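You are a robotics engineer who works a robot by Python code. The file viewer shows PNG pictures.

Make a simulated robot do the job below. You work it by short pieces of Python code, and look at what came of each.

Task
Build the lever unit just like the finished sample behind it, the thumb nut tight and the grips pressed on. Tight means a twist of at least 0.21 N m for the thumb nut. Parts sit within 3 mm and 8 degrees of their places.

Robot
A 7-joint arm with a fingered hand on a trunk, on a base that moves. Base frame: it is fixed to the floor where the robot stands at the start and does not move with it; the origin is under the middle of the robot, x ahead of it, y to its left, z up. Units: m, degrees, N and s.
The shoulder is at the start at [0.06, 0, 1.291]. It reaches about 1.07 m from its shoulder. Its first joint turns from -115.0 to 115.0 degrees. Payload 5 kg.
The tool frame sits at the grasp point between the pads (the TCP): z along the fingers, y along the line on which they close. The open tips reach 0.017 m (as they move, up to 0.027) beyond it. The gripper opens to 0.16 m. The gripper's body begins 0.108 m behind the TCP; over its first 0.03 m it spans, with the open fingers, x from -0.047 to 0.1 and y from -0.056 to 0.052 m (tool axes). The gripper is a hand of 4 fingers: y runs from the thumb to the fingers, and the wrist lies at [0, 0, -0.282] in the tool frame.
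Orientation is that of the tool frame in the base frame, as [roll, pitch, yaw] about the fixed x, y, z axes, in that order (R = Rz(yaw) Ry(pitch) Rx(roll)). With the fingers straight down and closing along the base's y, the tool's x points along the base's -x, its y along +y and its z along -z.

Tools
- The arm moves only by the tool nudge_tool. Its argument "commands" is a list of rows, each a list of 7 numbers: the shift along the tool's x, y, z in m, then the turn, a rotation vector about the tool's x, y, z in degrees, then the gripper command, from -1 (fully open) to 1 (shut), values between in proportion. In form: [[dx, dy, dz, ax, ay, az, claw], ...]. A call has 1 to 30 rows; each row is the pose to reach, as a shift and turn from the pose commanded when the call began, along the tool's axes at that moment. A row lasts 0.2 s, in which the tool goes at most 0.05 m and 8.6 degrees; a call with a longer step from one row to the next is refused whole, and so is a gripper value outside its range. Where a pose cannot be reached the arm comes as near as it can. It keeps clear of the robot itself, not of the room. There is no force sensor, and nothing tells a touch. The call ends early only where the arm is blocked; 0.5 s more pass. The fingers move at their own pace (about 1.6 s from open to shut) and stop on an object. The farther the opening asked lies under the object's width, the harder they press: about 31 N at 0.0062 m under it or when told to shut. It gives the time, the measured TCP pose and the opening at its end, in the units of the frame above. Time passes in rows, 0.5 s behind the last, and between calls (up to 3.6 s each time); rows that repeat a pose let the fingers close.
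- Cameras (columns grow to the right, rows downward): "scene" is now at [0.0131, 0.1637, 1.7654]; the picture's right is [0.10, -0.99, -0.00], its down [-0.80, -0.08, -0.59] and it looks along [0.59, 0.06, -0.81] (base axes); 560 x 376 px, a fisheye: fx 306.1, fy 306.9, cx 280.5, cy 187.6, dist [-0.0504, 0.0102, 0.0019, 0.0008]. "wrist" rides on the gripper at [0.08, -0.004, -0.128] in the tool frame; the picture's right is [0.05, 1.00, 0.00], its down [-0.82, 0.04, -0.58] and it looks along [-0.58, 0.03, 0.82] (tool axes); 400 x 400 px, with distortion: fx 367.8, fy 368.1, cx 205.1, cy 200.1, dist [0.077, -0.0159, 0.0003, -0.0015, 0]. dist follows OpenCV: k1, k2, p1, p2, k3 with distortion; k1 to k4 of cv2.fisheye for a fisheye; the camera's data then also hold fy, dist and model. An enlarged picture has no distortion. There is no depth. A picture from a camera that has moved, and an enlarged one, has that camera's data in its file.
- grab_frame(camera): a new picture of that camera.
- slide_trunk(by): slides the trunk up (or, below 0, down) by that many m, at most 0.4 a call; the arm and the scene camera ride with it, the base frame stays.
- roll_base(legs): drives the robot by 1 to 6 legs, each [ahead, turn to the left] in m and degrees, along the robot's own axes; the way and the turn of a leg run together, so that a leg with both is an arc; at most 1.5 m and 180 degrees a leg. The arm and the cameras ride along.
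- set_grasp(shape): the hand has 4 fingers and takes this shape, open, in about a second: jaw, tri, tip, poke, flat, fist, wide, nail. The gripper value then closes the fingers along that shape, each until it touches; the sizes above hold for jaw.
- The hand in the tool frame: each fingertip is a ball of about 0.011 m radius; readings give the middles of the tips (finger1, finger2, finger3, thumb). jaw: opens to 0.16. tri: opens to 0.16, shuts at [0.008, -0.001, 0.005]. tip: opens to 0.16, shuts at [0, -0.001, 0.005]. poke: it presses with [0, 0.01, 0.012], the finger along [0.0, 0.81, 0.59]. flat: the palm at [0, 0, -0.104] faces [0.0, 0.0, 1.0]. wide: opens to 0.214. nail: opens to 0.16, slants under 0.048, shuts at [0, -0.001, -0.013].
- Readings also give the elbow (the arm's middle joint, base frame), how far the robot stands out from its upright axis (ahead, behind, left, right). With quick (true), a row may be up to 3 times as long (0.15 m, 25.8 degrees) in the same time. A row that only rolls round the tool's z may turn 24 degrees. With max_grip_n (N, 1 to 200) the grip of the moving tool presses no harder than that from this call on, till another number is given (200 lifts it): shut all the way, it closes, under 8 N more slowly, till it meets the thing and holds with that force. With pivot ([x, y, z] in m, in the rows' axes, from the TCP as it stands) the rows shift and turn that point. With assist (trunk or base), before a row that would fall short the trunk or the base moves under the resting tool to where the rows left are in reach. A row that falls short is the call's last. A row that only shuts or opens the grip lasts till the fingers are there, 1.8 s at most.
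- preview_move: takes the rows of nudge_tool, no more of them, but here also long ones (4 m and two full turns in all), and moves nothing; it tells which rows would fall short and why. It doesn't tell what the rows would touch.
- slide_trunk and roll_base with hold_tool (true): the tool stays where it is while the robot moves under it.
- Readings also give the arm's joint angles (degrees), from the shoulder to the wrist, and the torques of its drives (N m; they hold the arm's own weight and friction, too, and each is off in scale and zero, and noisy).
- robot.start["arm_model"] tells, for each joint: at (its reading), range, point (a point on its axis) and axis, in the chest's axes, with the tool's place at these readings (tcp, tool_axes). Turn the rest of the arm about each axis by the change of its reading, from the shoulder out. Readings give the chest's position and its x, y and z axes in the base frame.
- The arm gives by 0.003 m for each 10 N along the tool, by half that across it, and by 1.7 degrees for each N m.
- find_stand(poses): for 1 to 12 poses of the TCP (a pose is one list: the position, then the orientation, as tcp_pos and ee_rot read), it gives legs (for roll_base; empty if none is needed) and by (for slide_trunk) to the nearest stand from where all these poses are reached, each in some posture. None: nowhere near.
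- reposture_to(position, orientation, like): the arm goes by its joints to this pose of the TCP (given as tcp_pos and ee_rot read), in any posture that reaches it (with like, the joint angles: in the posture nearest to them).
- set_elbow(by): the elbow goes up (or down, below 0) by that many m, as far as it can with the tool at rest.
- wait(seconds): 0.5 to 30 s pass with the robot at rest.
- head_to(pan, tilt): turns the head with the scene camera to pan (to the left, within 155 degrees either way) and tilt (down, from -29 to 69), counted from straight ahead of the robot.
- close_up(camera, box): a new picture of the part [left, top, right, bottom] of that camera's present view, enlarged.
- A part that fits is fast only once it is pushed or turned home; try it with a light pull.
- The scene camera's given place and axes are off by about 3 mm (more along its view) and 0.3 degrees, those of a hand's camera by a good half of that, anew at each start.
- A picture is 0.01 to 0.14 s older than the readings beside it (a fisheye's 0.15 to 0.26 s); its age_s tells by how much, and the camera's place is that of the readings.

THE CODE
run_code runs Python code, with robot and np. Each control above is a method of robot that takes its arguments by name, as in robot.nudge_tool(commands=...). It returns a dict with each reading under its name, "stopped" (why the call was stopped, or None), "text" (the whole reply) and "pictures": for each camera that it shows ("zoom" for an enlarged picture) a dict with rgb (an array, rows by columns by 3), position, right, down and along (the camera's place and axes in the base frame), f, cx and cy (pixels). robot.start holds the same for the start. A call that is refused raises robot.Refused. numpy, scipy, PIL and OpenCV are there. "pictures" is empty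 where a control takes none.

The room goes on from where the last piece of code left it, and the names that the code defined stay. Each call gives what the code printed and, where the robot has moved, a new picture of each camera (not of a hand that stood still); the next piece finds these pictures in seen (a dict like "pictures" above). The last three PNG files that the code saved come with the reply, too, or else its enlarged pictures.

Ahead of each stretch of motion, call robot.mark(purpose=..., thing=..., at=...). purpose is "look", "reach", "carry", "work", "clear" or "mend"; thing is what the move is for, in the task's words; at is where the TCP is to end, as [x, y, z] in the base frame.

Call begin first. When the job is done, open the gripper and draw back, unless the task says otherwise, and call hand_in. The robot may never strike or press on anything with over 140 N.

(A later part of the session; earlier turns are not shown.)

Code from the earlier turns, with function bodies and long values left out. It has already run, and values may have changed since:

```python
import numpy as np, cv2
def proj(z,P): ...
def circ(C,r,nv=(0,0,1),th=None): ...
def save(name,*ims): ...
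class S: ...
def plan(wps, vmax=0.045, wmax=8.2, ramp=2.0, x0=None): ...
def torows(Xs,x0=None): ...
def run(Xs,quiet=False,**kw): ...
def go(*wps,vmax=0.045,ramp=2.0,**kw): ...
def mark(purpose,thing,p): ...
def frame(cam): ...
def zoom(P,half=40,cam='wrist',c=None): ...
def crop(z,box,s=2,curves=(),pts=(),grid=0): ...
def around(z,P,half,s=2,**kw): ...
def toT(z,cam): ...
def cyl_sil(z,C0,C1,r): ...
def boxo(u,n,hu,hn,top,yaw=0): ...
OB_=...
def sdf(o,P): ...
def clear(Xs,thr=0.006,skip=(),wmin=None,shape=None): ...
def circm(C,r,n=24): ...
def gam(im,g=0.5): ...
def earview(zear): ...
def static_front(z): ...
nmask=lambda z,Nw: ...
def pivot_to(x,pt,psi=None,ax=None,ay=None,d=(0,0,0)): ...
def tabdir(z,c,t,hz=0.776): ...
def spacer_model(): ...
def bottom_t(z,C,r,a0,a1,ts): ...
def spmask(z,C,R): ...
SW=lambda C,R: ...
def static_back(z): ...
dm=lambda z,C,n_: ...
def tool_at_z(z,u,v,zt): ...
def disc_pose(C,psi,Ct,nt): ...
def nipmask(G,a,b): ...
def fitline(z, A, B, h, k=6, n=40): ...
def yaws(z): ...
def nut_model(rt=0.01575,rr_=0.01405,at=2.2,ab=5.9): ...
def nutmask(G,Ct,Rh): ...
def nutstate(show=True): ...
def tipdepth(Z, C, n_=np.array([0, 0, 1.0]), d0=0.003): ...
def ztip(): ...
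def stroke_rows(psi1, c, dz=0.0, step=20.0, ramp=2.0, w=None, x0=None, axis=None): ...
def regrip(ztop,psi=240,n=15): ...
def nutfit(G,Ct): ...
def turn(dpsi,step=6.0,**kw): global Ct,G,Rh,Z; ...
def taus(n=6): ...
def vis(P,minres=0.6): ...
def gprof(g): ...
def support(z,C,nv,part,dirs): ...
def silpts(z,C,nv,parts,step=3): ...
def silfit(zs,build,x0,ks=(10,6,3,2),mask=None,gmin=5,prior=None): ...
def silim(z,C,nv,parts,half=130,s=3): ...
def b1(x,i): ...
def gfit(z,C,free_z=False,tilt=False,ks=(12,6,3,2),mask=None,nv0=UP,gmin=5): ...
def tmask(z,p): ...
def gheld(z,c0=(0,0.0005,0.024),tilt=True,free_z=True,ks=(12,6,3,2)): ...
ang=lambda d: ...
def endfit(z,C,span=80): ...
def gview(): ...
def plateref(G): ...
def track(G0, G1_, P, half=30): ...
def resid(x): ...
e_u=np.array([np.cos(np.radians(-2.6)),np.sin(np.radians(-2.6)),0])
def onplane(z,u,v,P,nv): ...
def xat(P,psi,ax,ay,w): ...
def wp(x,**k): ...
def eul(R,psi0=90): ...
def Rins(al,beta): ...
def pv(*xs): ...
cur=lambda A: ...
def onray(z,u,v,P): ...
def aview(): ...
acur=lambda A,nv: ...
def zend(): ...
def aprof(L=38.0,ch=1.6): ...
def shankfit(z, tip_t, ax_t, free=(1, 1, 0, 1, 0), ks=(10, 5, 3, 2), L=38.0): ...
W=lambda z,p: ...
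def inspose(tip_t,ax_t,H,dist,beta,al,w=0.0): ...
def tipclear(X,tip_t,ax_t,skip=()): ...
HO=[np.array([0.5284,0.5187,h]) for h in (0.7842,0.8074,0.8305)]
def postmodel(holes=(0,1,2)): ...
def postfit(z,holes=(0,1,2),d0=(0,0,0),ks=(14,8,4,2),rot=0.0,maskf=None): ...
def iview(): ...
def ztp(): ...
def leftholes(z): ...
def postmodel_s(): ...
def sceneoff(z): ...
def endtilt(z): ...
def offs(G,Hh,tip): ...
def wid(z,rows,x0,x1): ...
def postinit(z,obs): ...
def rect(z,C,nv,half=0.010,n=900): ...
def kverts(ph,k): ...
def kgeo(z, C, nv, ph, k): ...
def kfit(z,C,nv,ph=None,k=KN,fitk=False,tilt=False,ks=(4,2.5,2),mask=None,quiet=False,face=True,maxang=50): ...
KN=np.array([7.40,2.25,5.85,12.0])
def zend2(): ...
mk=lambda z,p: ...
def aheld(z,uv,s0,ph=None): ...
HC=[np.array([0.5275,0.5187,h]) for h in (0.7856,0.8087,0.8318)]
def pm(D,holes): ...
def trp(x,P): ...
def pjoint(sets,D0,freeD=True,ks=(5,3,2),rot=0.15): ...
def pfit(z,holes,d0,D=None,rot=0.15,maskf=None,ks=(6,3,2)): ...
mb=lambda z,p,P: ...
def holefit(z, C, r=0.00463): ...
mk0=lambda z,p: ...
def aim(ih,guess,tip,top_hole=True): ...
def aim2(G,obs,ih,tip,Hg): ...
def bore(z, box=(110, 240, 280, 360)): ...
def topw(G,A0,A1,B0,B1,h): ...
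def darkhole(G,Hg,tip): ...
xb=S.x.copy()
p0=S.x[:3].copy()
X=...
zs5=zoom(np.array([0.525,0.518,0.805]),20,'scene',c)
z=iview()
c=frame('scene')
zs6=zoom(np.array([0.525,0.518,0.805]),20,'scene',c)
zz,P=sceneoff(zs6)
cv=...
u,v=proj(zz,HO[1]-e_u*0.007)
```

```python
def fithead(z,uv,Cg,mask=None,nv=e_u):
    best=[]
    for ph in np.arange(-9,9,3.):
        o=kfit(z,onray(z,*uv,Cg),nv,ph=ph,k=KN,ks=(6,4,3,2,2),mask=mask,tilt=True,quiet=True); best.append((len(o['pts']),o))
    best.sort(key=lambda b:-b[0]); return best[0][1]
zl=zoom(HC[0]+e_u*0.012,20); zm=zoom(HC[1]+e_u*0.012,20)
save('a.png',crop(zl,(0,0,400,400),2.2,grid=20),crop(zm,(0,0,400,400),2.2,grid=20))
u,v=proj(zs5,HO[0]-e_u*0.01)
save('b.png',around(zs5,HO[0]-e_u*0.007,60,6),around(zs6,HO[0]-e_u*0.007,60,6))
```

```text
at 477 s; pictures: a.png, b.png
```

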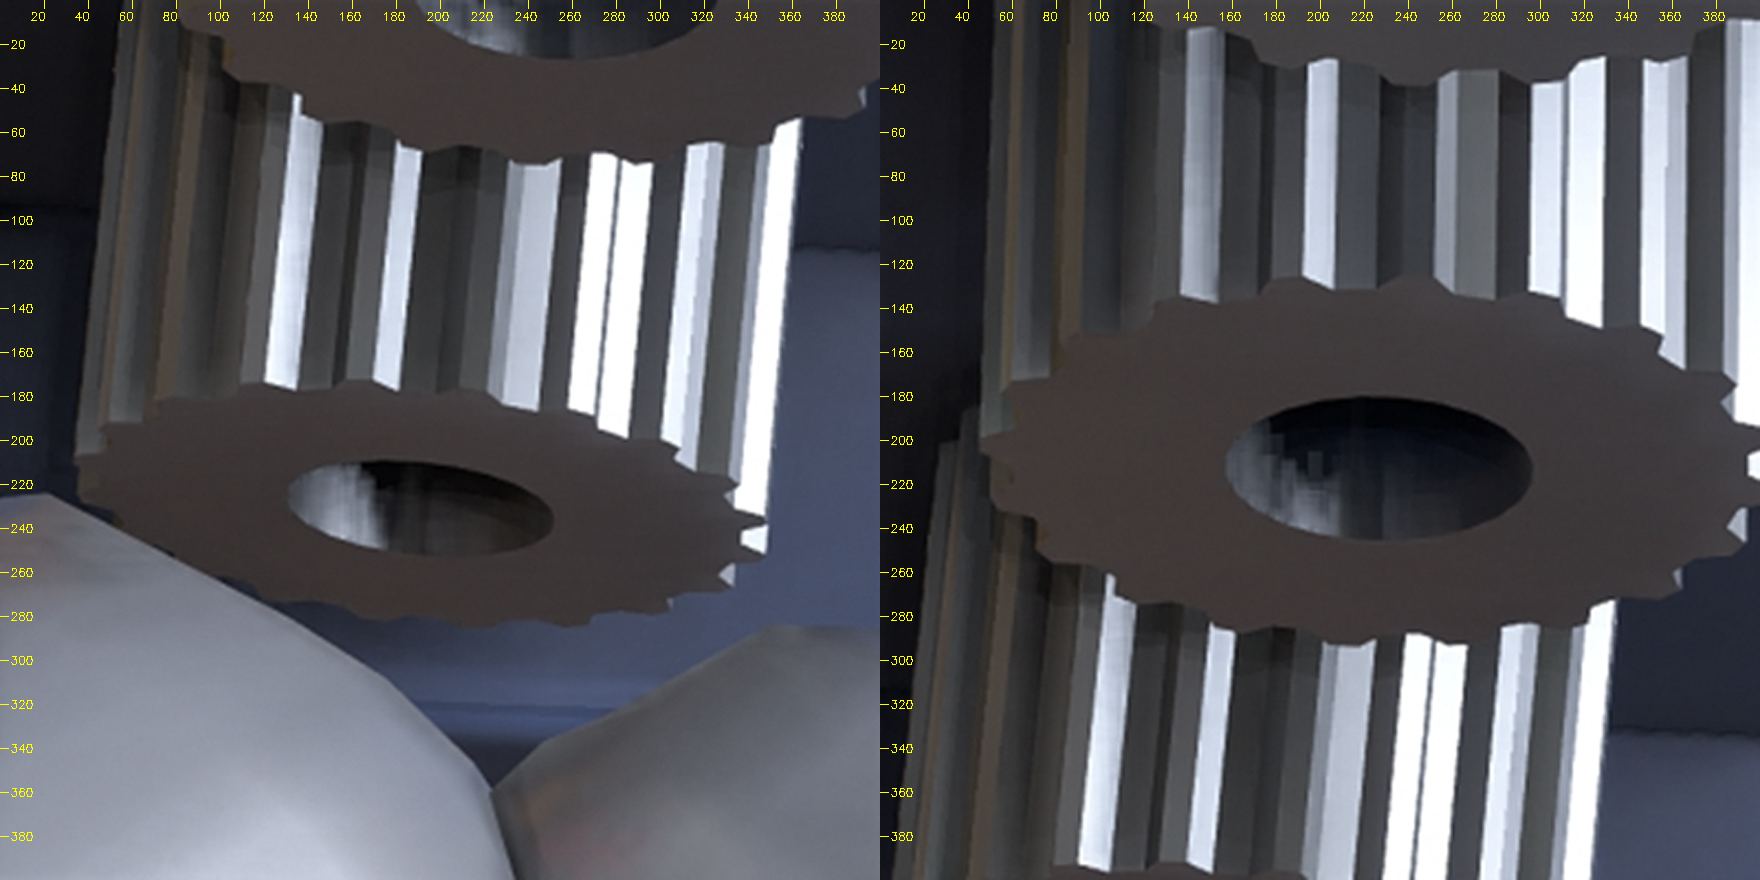

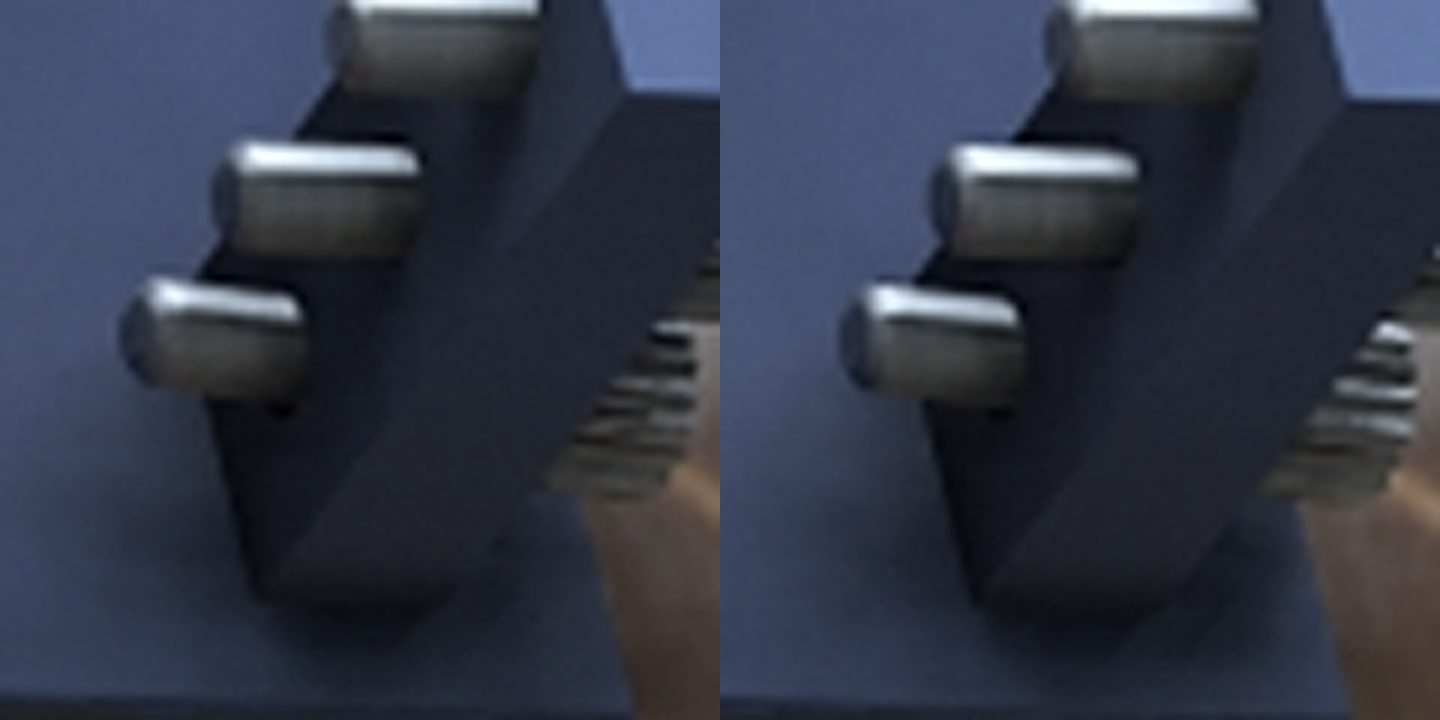

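```python
print(np.round(S.x,4), S.sq)
c=frame('scene'); zs=zoom(np.array([0.525,0.518,0.805]),20,'scene',c)
print(HO)
```

```text
[ 0.5698  0.518   0.8115 89.3162 -3.6055 50.4908  0.002 ] 1
[array([0.5284, 0.5187, 0.7842]), array([0.5284, 0.5187, 0.8074]), array([0.5284, 0.5187, 0.8305])]
at 477 s; pictures: 2428_zoom.png
```

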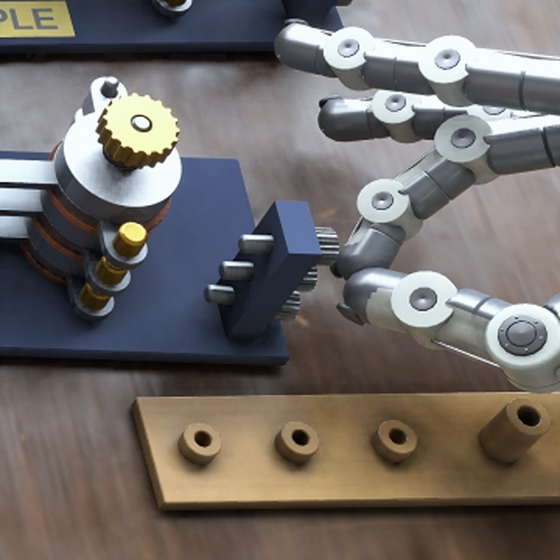

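```python
iv=iview()
import PIL.Image as I
def up(z,s=2): return np.array(I.fromarray(z['rgb'].astype(np.uint8)).resize((z['rgb'].shape[1]*s,z['rgb'].shape[0]*s),I.LANCZOS))
zs2=zoom(np.array([0.525,0.518,0.805]),20,'scene',c)
print(zs2['rgb'].shape, iv['rgb'].shape)
save('a.png',up(zs2)); save('b.png',up(iv))
```

```text
(560, 560, 3) (400, 400, 3)
at 477 s; pictures: a.png, b.png
```

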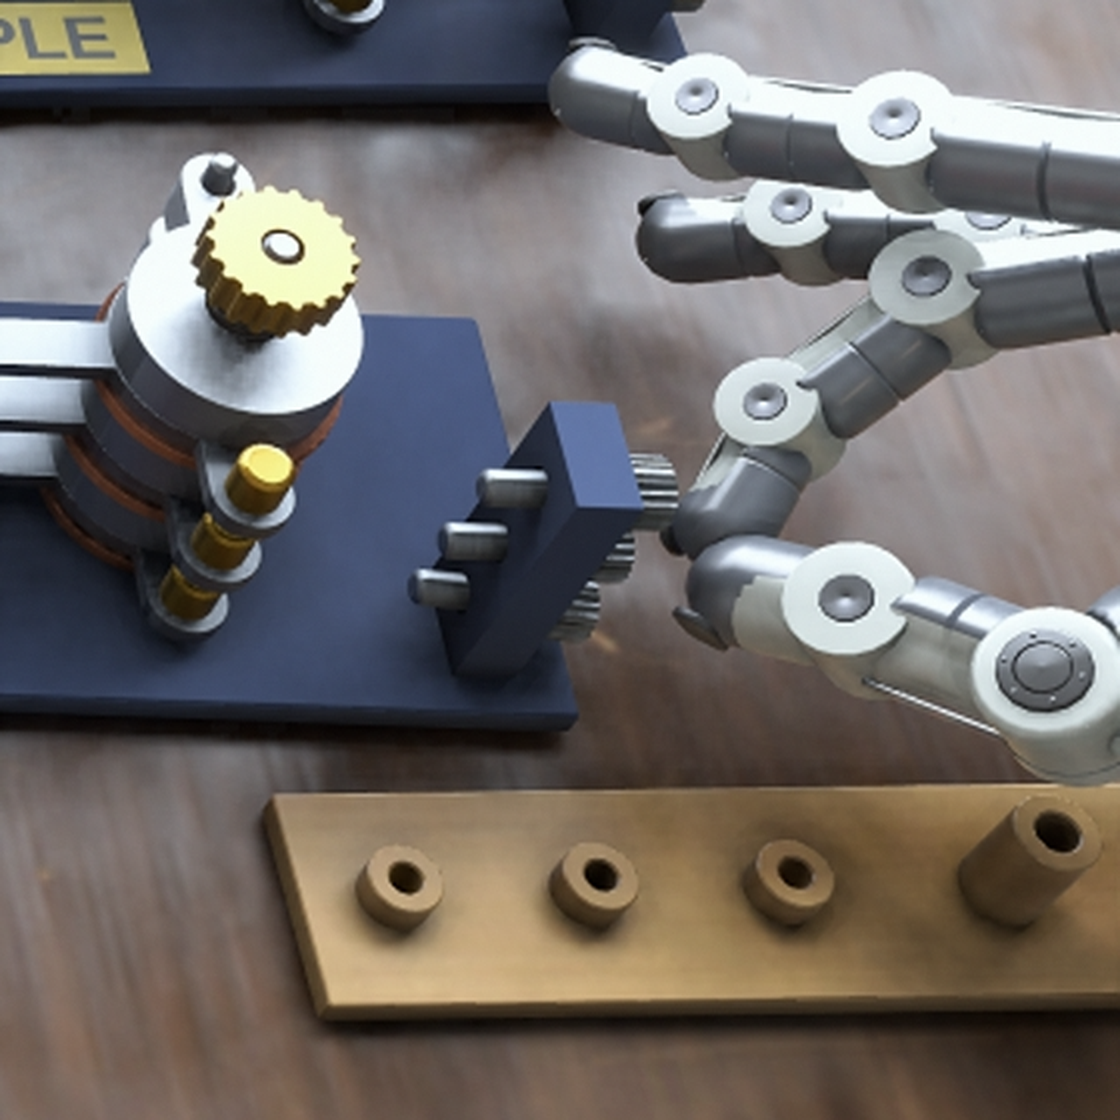

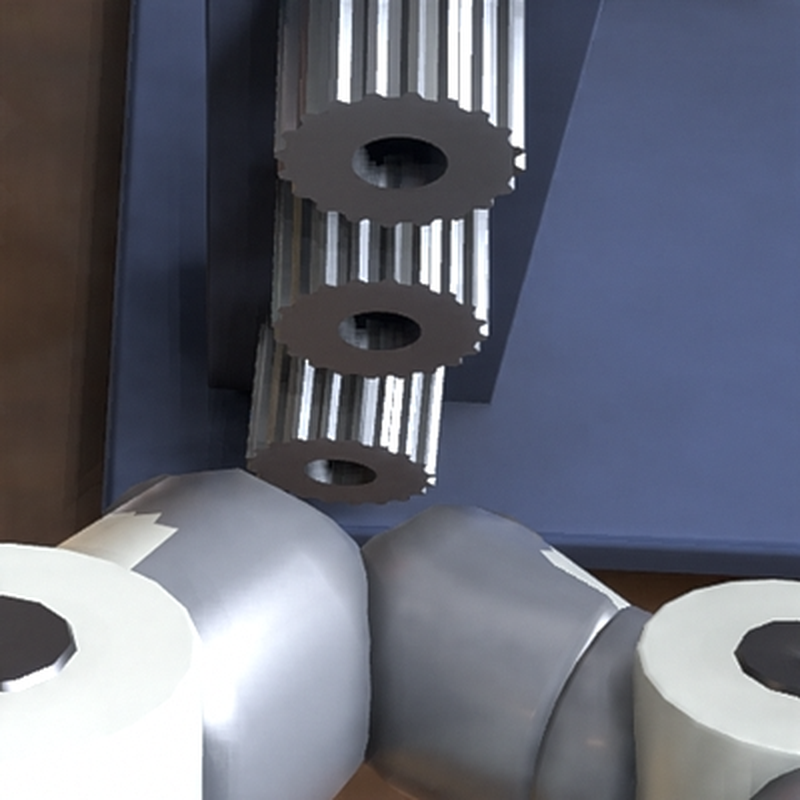

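```python
x1=np.array([0.562,0.5160,0.7878,91.0253,-9.7721,35.8414,0.002])
xm=x1.copy(); xm[0]=0.568; xm[1]=0.5157
X=plan([wp(xm,r=0.005,v=0.012),wp(x1,v=0.005)])
clear(X,0.006); print(len(X))
for x in X: print(np.round(x,4))
print([ (np.round(a,4).tolist()) for a,b in S.log[-40:] if a[2]<0.795])
```

```text
clear: {'adj1': (np.float64(0.4), 't0', 5.0), 'adj0': (np.float64(5.9), 't0', 5.0)} rows 6
6
[ 0.5696  0.5178  0.8094 89.4676 -4.1516 49.1933  0.002 ]
[ 0.5692  0.5172  0.8031 89.9217 -5.7901 45.3009  0.002 ]
[ 0.5684  0.5162  0.7934 90.6208 -8.3127 39.3084  0.002 ]
[ 0.5655  0.5158  0.7878 91.0222 -9.7609 35.8681  0.002 ]
[ 0.5629  0.516   0.7878 91.0253 -9.7721 35.8414  0.002 ]
[ 0.562   0.516   0.7878 91.0253 -9.7721 35.8414  0.002 ]
[[0.2153, 0.6019, 0.7857, 90.0, 0.0, 0.0, 0.0], [0.5717, 0.5153, 0.7878, 91.0253, -9.7721, 35.8414, 0.0], [0.5591, 0.5169, 0.7876, 91.0253, -9.7721, 35.8414, 0.0], [0.5661, 0.5166, 0.7888, 91.0253, -9.7721, 35.8414, 0.0], [0.5624, 0.5159, 0.7886, 91.0253, -9.7721, 35.8414, 0.0], [0.5479, 0.5166, 0.7886, 91.0253, -9.7721, 35.8414, 0.0], [0.5479, 0.5166, 0.7886, 91.0253, -9.7721, 35.8414, 0.026], [0.5669, 0.5157, 0.7878, 91.0253, -9.7721, 35.8414, 0.026], [0.5497, 0.5165, 0.7878, 91.0253, -9.7721, 35.8414, 0.002], [0.5462, 0.5167, 0.7878, 91.0253, -9.7721, 35.8414, 0.002]]
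at 477 s; pictures: none, as the robot has not moved
```

```python
mark('mend','lowest adjuster',[0.549,0.5166,0.7878])
x1=np.array([0.560,0.5161,0.7878,91.0253,-9.7721,35.8414,0.002])
xm=x1.copy(); xm[0]=0.568; xm[1]=0.5157
r=go(wp(xm,r=0.005,v=0.012),wp(x1,v=0.005))
print(r['text'])
iv=iview(); c=frame('scene'); zs=zoom(np.array([0.530,0.518,0.800]),20,'scene',c)
save('a.png',up(zs)); save('b.png',up(iv))
```

```text
t 478.3 stop None cmd [ 0.56    0.5161  0.7878 91.0253 -9.7721 35.8414  0.002 ] 
  cam-cmd mm [0.  0.1 1.6] read-cmd [ 1.3 -0.9 -1.6] deg [ 0.1  -0.04 -0.11] w 0.0 tips [-0.0002, 0.0049, 0.0057] [0.0001, -0.0113, 0.0036] 
  q [45.5, 54.1, 2.5, 92.4, 12.7, 71.2, -90.6] tau [0.18, -43.8, 0.65, -5.96, 0.41, 1.24, 0.08]
t: 478.3
tcp_pos: [0.7518, -0.1237, 0.7862]
ee_rot: [169.8, -35.7, 129.1]
width: 0.0
shape: tip
fingertips: [[0.0294, 0.1008, 0.0028], [-0.0002, 0.0049, 0.0057], [-0.0306, 0.094, 0.005], [0.0001, -0.0113, 0.0036]]
joint angles: [45.5, 54.1, 2.5, 92.4, 12.7, 71.2, -90.6]
joint torques: [0.18, -43.8, 0.65, -5.96, 0.41, 1.24, 0.08]
elbow: [0.5693, -0.239, 1.3166]
joints allow a turn about the tool's z of: [340.0, -130.0]
trunk travel left (down, up): [-0.73, 0.26]
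robot x, y, heading: [0.19, -0.1909, 31.6]
stands out: [0.625, 0.302, 0.345, 0.473]
chest position: [0.19, -0.1901, 1.1222]
chest axes: [[0.8509, 0.5253, -0.0002], [-0.5253, 0.8509, 0.0001], [0.0002, 0.0, 1.0]]
head pan, tilt: [5.7, 53.7]
at 478 s; pictures: scene, wrist, a.png, b.png
```

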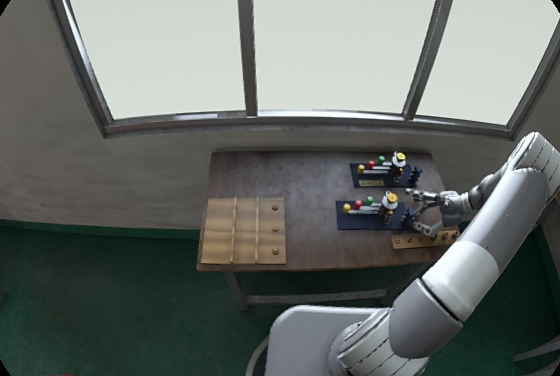

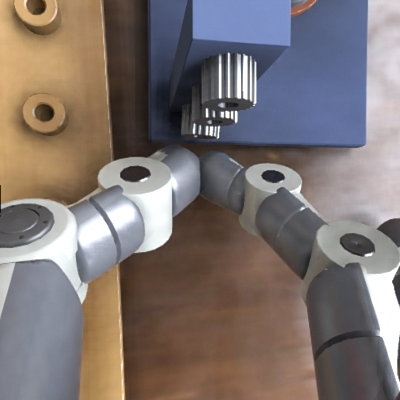

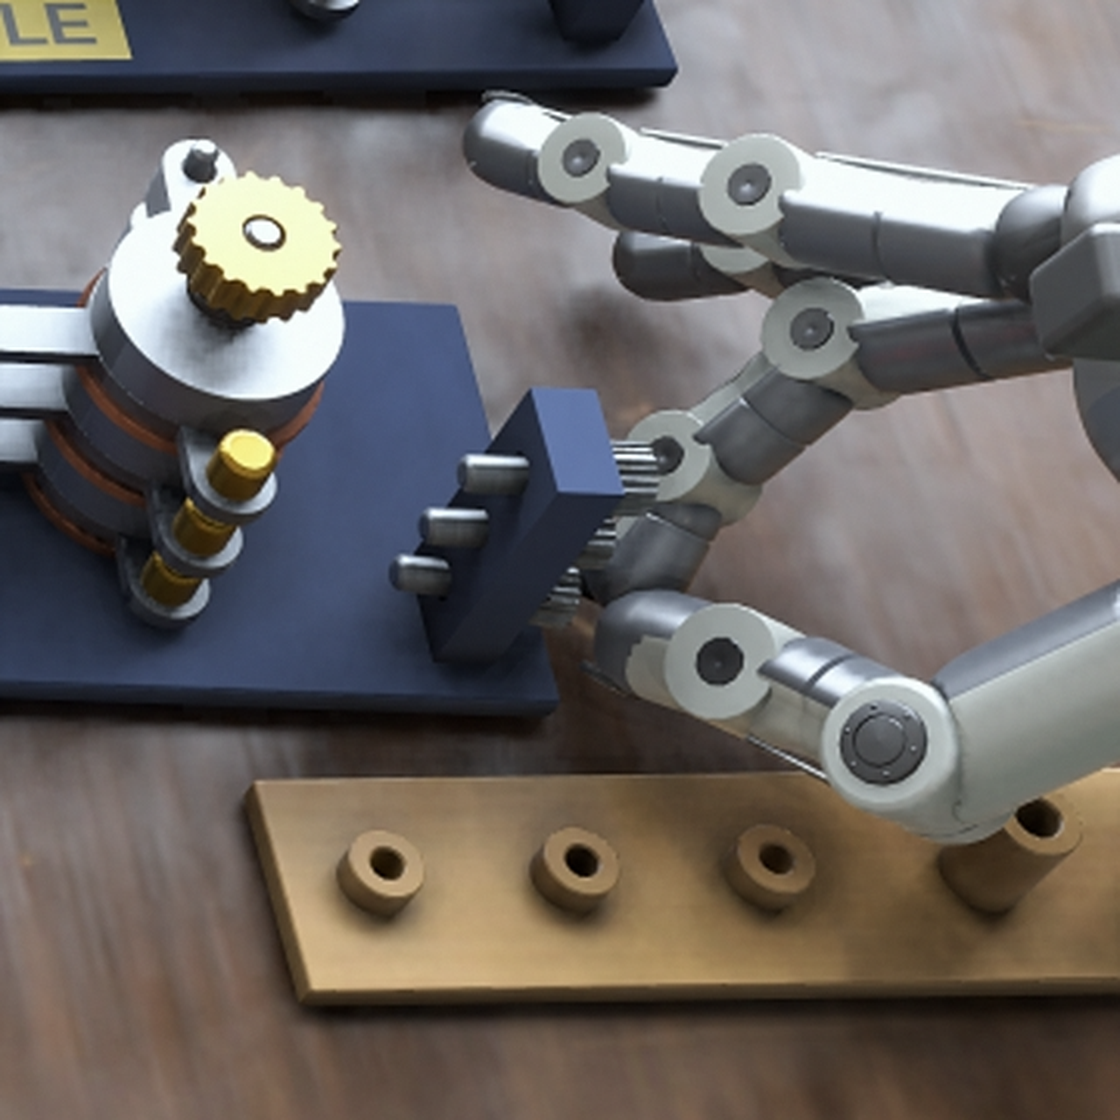

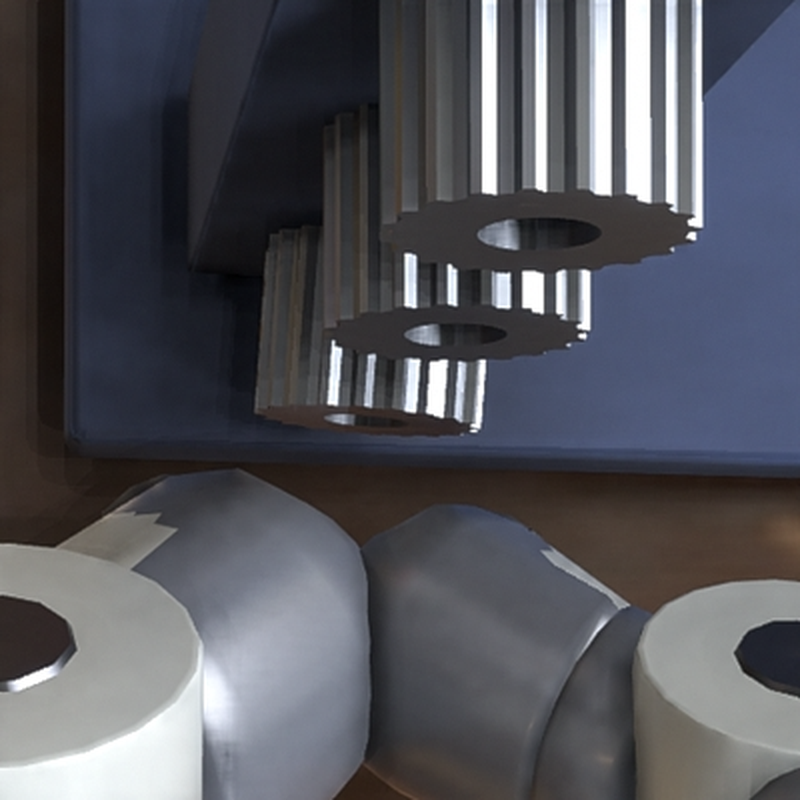

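```python
mark('mend','lowest adjuster',[0.5490,0.5131,0.7882])
r=go(dict(p=[0.5565,0.5127,0.7882],r=0.002,v=0.003),dict(p=[0.5490,0.5131,0.7882],v=0.002),ramp=1.5)
iv=iview(); c=frame('scene'); zs=zoom(np.array([0.530,0.518,0.800]),20,'scene',c)
save('a.png',up(zs)); save('b.png',up(iv))
```

```text
t 479.8 stop None cmd [ 0.549   0.5131  0.7882 91.0253 -9.7721 35.8414  0.002 ] 
  cam-cmd mm [ 5.6 -0.3  0.3] read-cmd [ 6.3 -2.2 -1.1] deg [ 0.31 -0.41 -0.29] w 0.0 tips [-0.0002, 0.0049, 0.0057] [0.0001, -0.0113, 0.0036] 
  q [45.5, 53.0, 2.6, 94.6, 13.7, 69.5, -90.5] tau [-4.78, -37.76, 2.91, -1.74, 0.69, 3.01, 0.04]
at 480 s; pictures: scene, wrist, a.png, b.png
```

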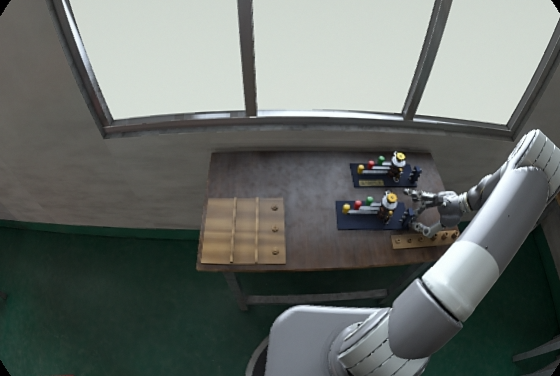

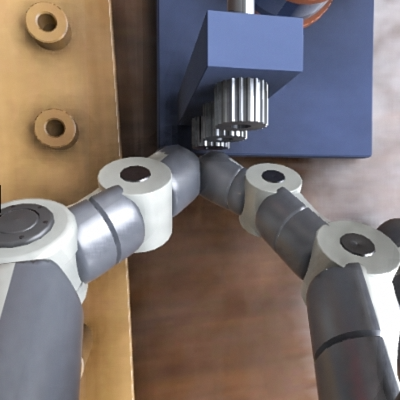

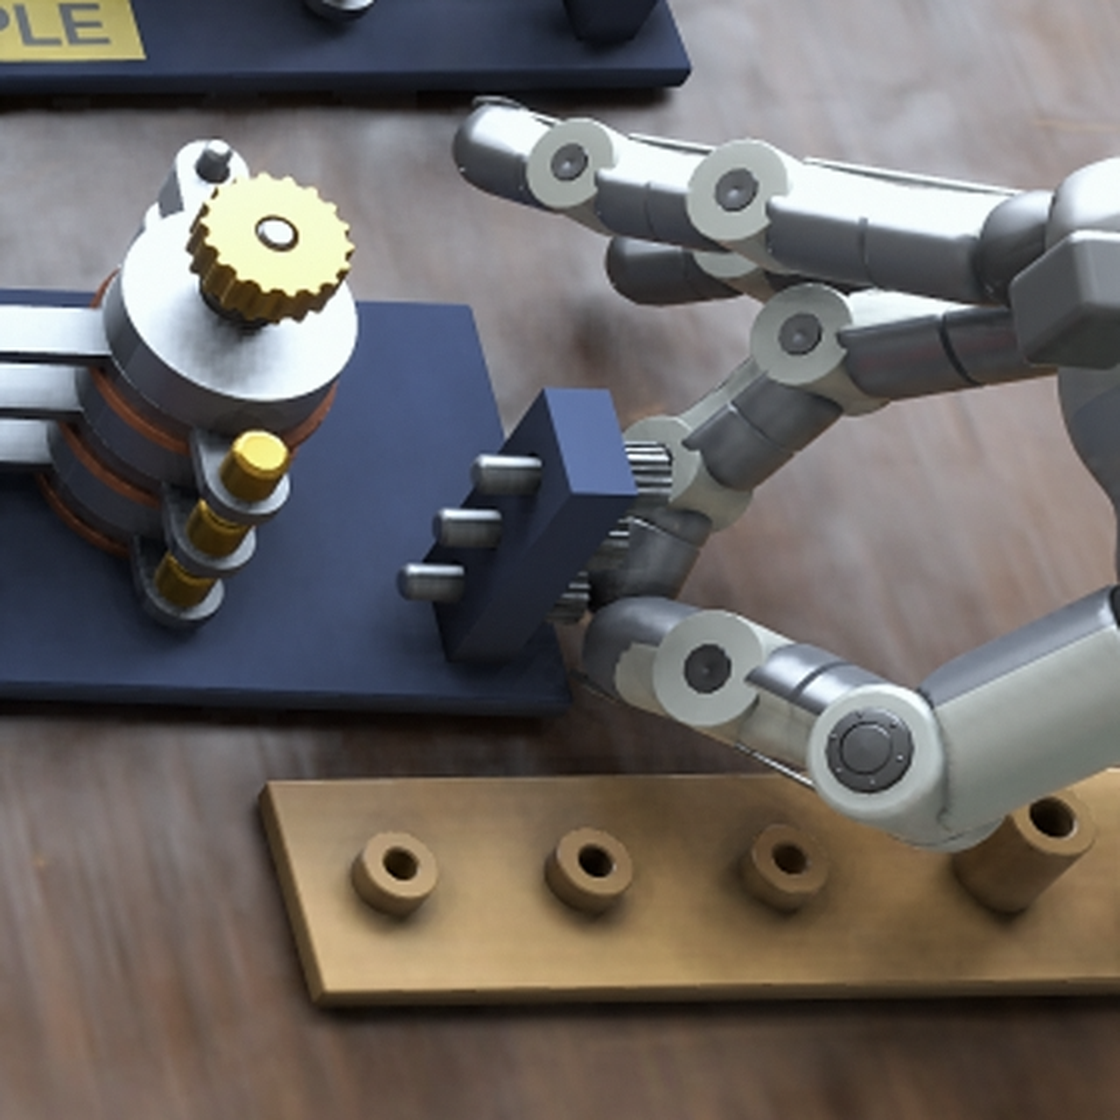

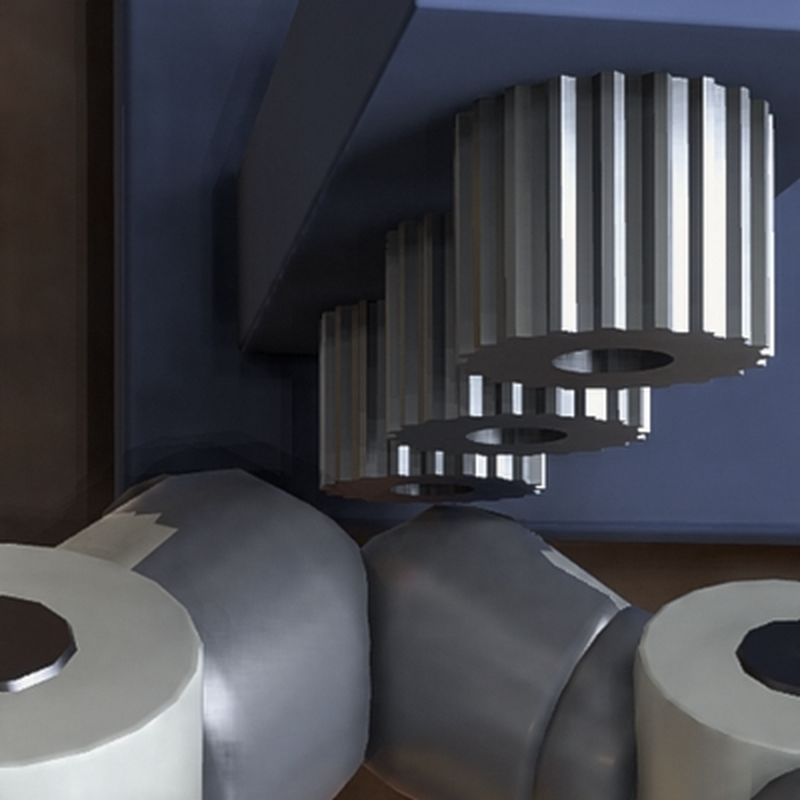

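```python
mark('clear','lowest adjuster',[0.566,0.5123,0.7882])
r=go(dict(p=[0.566,0.5123,0.7882],v=0.005),ramp=1.5)
iv=iview(); c=frame('scene'); zs=zoom(np.array([0.530,0.518,0.800]),20,'scene',c)
save('a.png',up(zs)); save('b.png',up(iv))
```

```text
t 481.2 stop None cmd [ 0.566   0.5123  0.7882 91.0253 -9.7721 35.8414  0.002 ] 
  cam-cmd mm [ 0.  -0.6 -0.7] read-cmd [ 1.7 -1.4 -2.5] deg [ 0.29 -0.04 -0.11] w 0.0 tips [-0.0002, 0.0049, 0.0057] [0.0001, -0.0113, 0.0036] 
  q [46.2, 54.3, 2.4, 92.0, 12.1, 71.8, -91.0] tau [0.61, -43.59, 0.64, -6.07, 0.52, 1.16, -0.02]
at 481 s; pictures: scene, wrist, a.png, b.png
```

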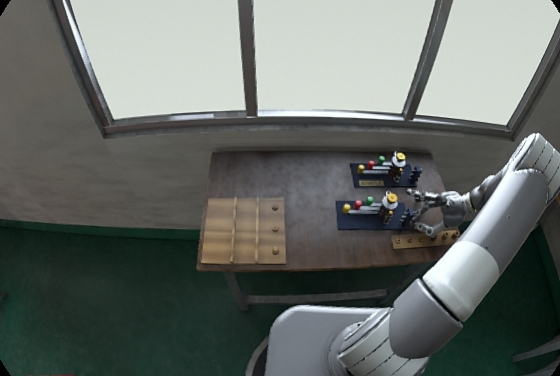

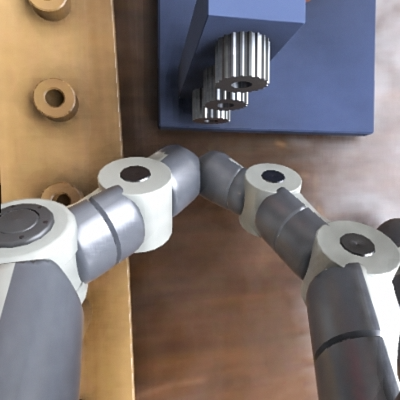

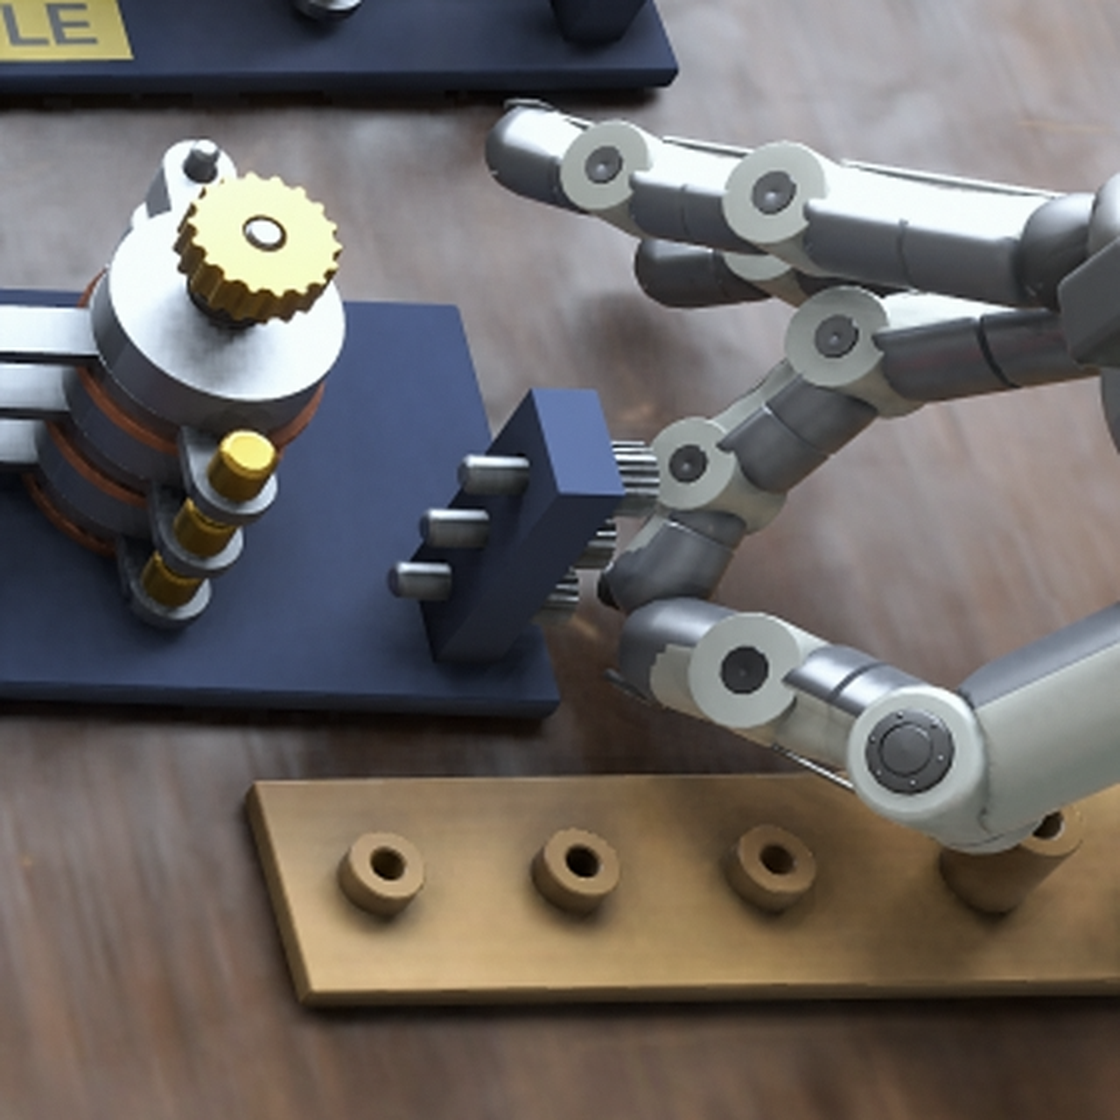

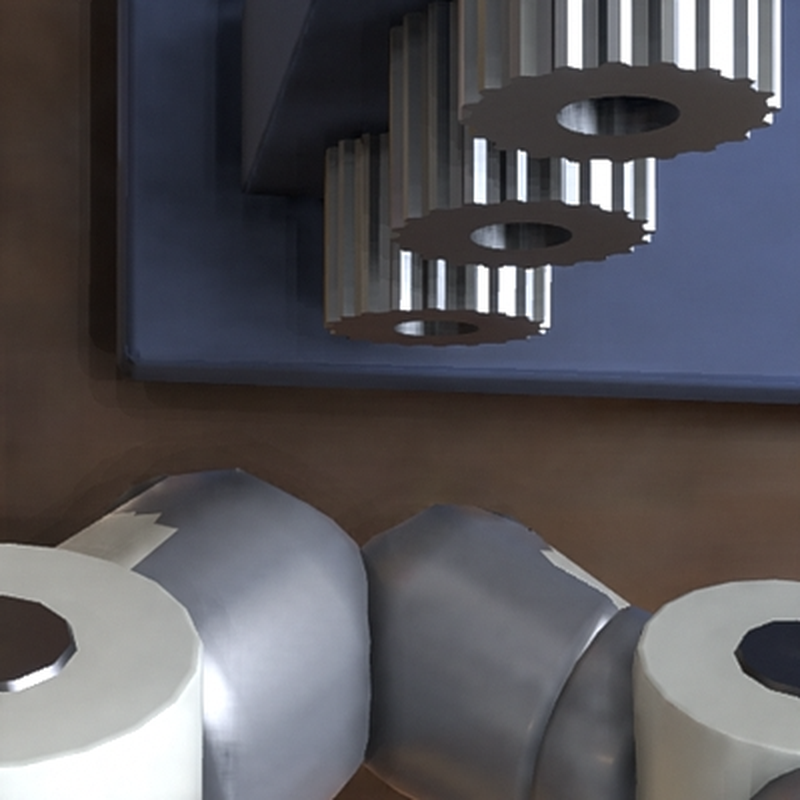

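```python
W_=[dict(p=[0.580,0.5115,0.795],r=0.01,v=0.015),dict(p=[0.615,0.503,0.865],ax=-5,w=0.04,r=0.03,v=0.03),dict(p=[0.66,0.485,0.96],ax=0,w=0.16,v=0.035)]
X=plan(W_); print(len(X)); 
clear(X,0.015,skip=('adj0','adj1'))
print(robot.preview_move(commands=torows(X))['text'])
print(np.round(torows(X),3)[:,6])
```

```text
12
clear: {'table': (np.float64(8.3), 's3_0', 0.0), 'rack': (np.float64(11.2), 't0', 0.0), 'a1': (np.float64(13.2), 't1', 1.0)} rows 12
every row is in reach
fingertips at the last pose, as now bent (base frame): [[0.85, -0.137, 0.974], [0.791, -0.215, 0.955], [0.875, -0.179, 0.938], [0.779, -0.226, 0.955]]
[ 0.975  0.964  0.819  0.645  0.413  0.176 -0.062 -0.3   -0.537 -0.774
 -0.944 -1.   ]
at 481 s; pictures: scene, wrist
```

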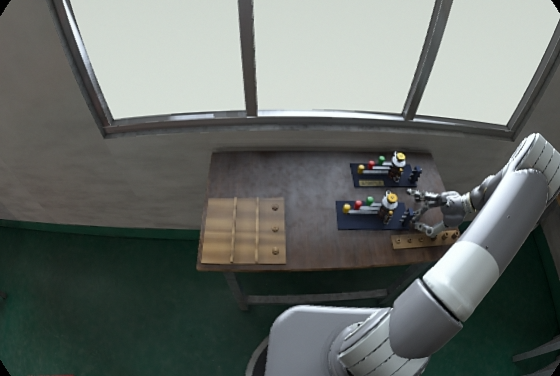

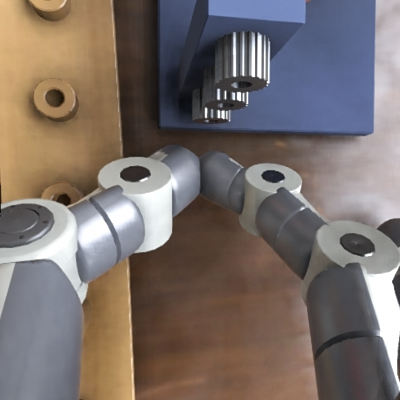

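```python
mark('clear','lever unit',[0.66,0.485,0.96])
r=run(X)
c=frame('scene')
za=zoom(np.array([0.44,0.555,0.81]),46,'scene',c)
zb=zoom(np.array([0.51,0.72,0.81]),46,'scene',c)
save('a.png',up(za)); save('b.png',up(zb))
```

```text
t 484.1 stop None cmd [ 0.66    0.485   0.96   91.0253  0.     35.8414  0.16  ] 
  cam-cmd mm [ 1.4  0.3 -0.2] read-cmd [ 1.7 -0.4 -1.8] deg [ 0.   -0.01  0.01] w 0.1156 tips [-0.0002, 0.0708, 0.0068] [0.0003, -0.0721, 0.0041] 
  q [47.9, 48.7, -0.1, 71.0, -16.4, 110.8, -96.5] tau [0.5, -45.51, -0.49, -8.31, 0.57, 1.02, 0.08]
at 484 s; pictures: scene, wrist, a.png, b.png
```

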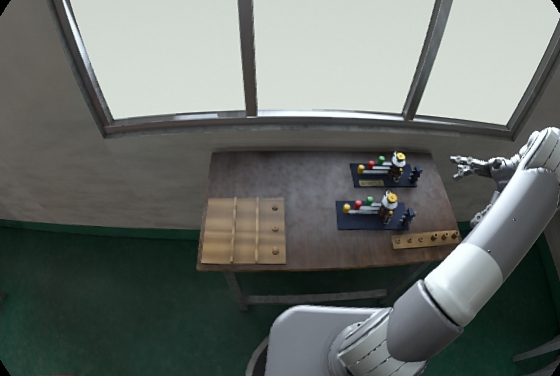

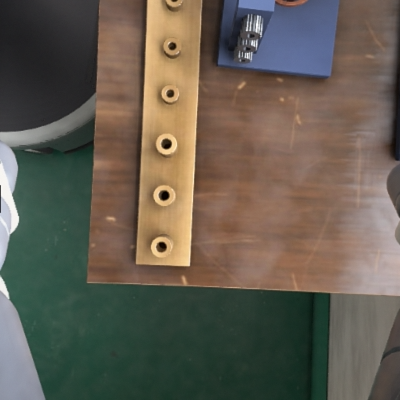

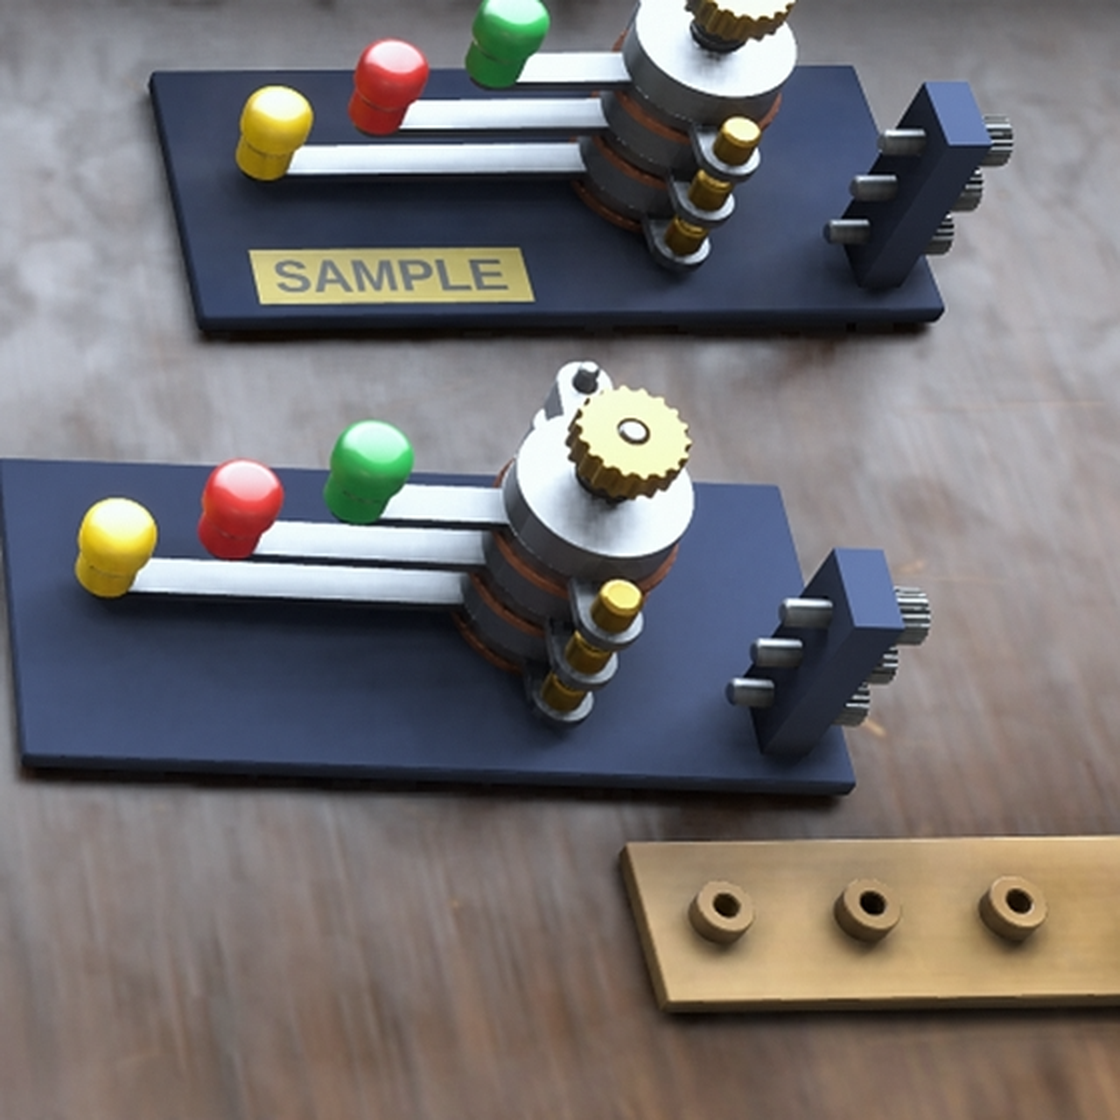

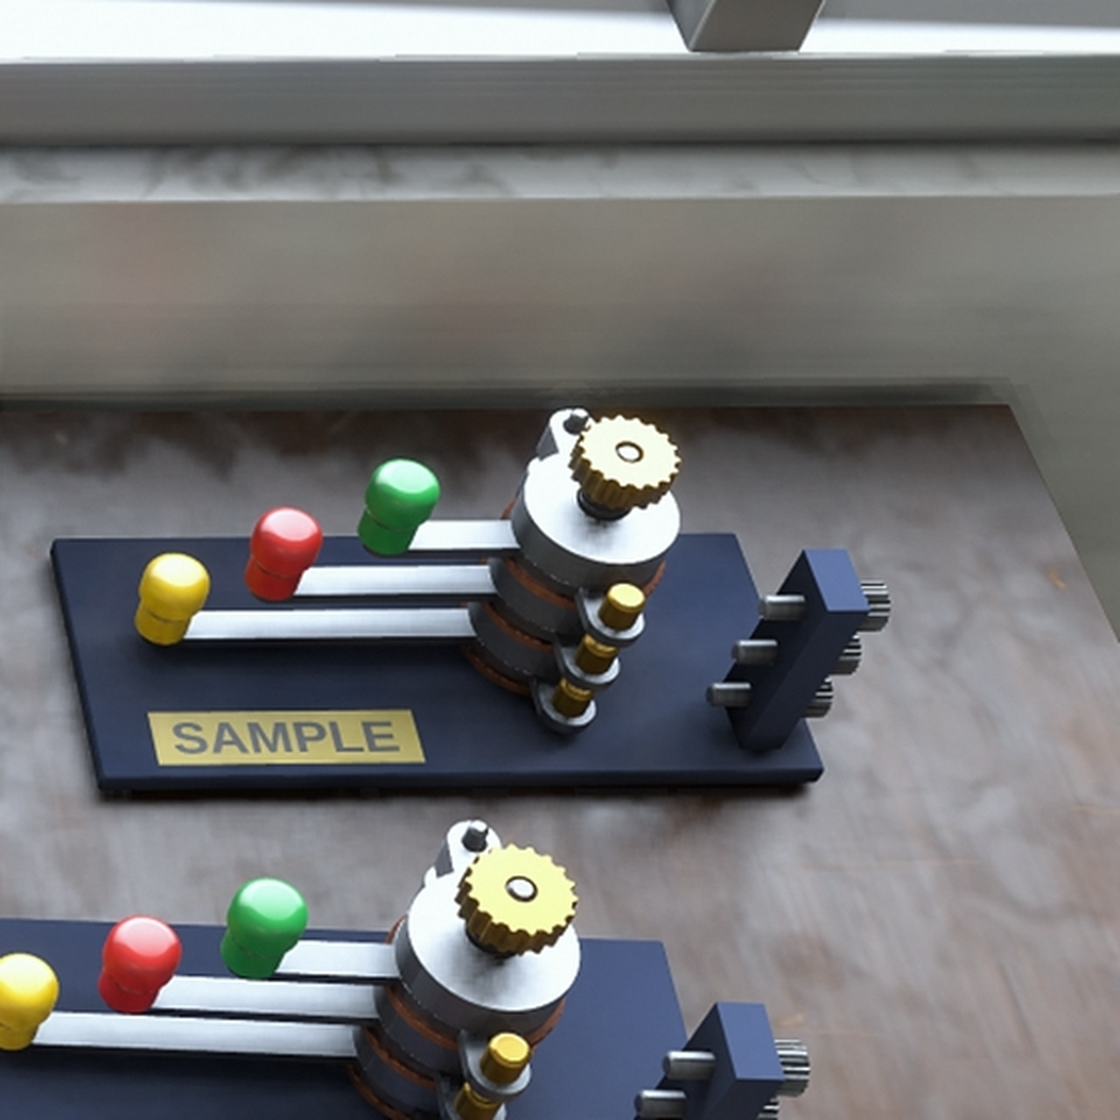

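```python
c=frame('scene')
zt=zoom(np.array([0.007,0.511,0.77]),50,'scene',c)
z1=zoom(np.array([0.49,0.535,0.81]),22,'scene',c)
z2=zoom(np.array([0.565,0.70,0.81]),22,'scene',c)
zw=toT(robot.close_up(camera='wrist',box=[210,0,290,80])['pictures']['zoom'],'wrist')
save('a.png',zt['rgb']); save('b.png',np.hstack([z1['rgb'],z2['rgb']])); save('c.png',up(zw))
```

```text
at 484 s; pictures: a.png, b.png, c.png
```

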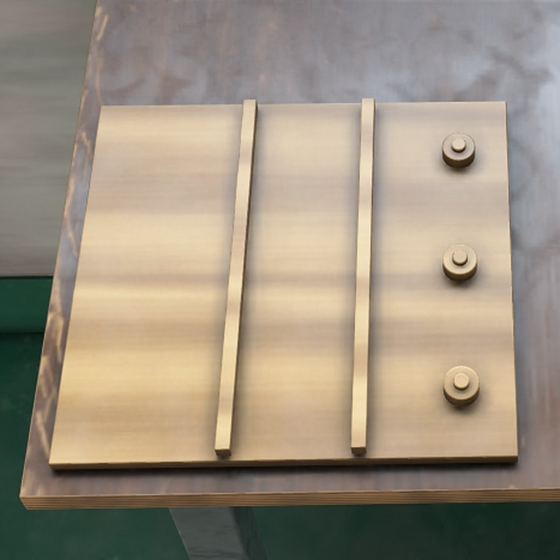

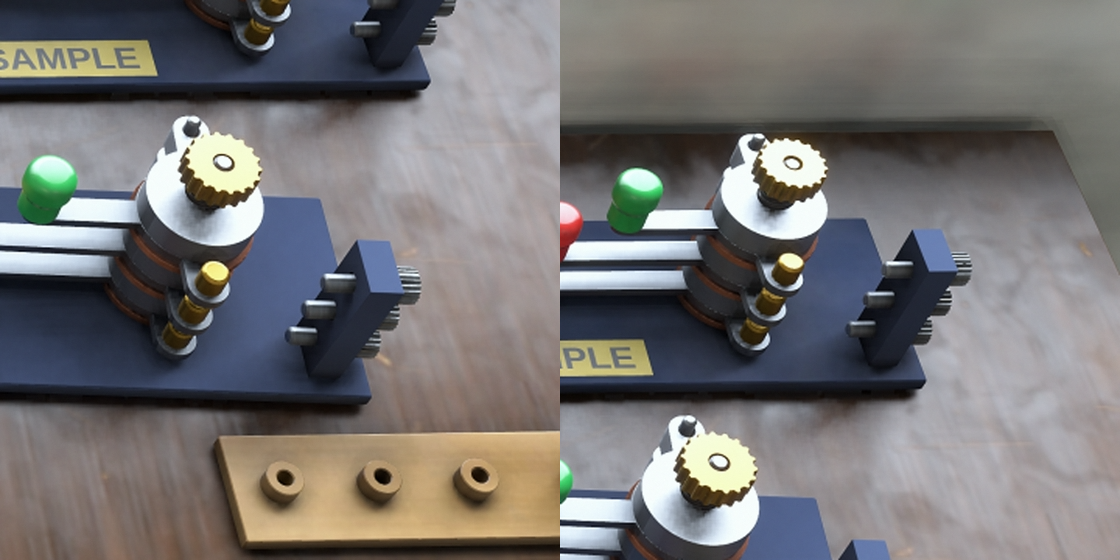

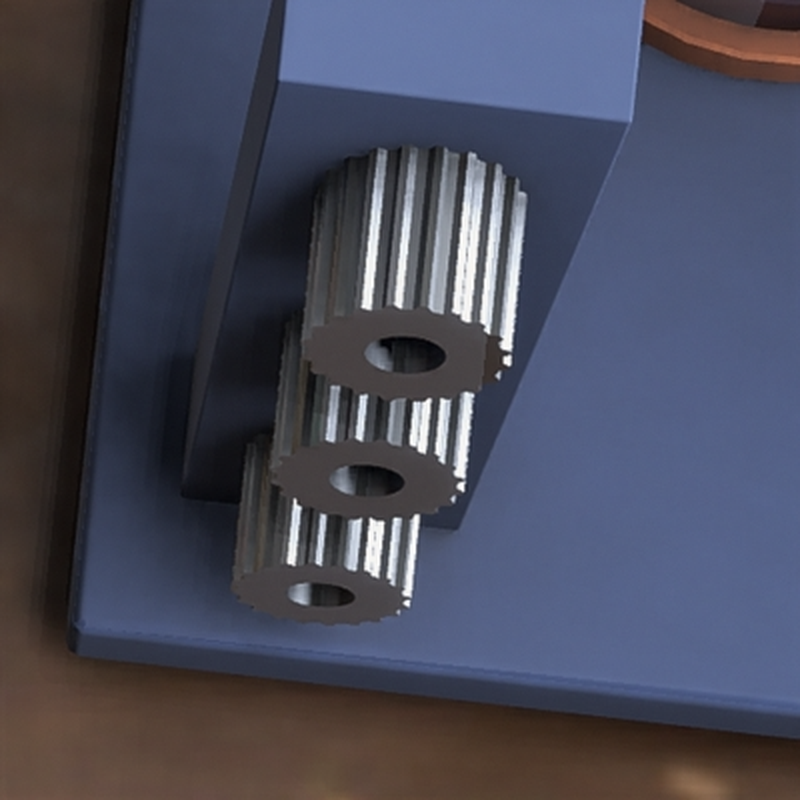

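Request:
hand_in()

```text
Handed in.
```

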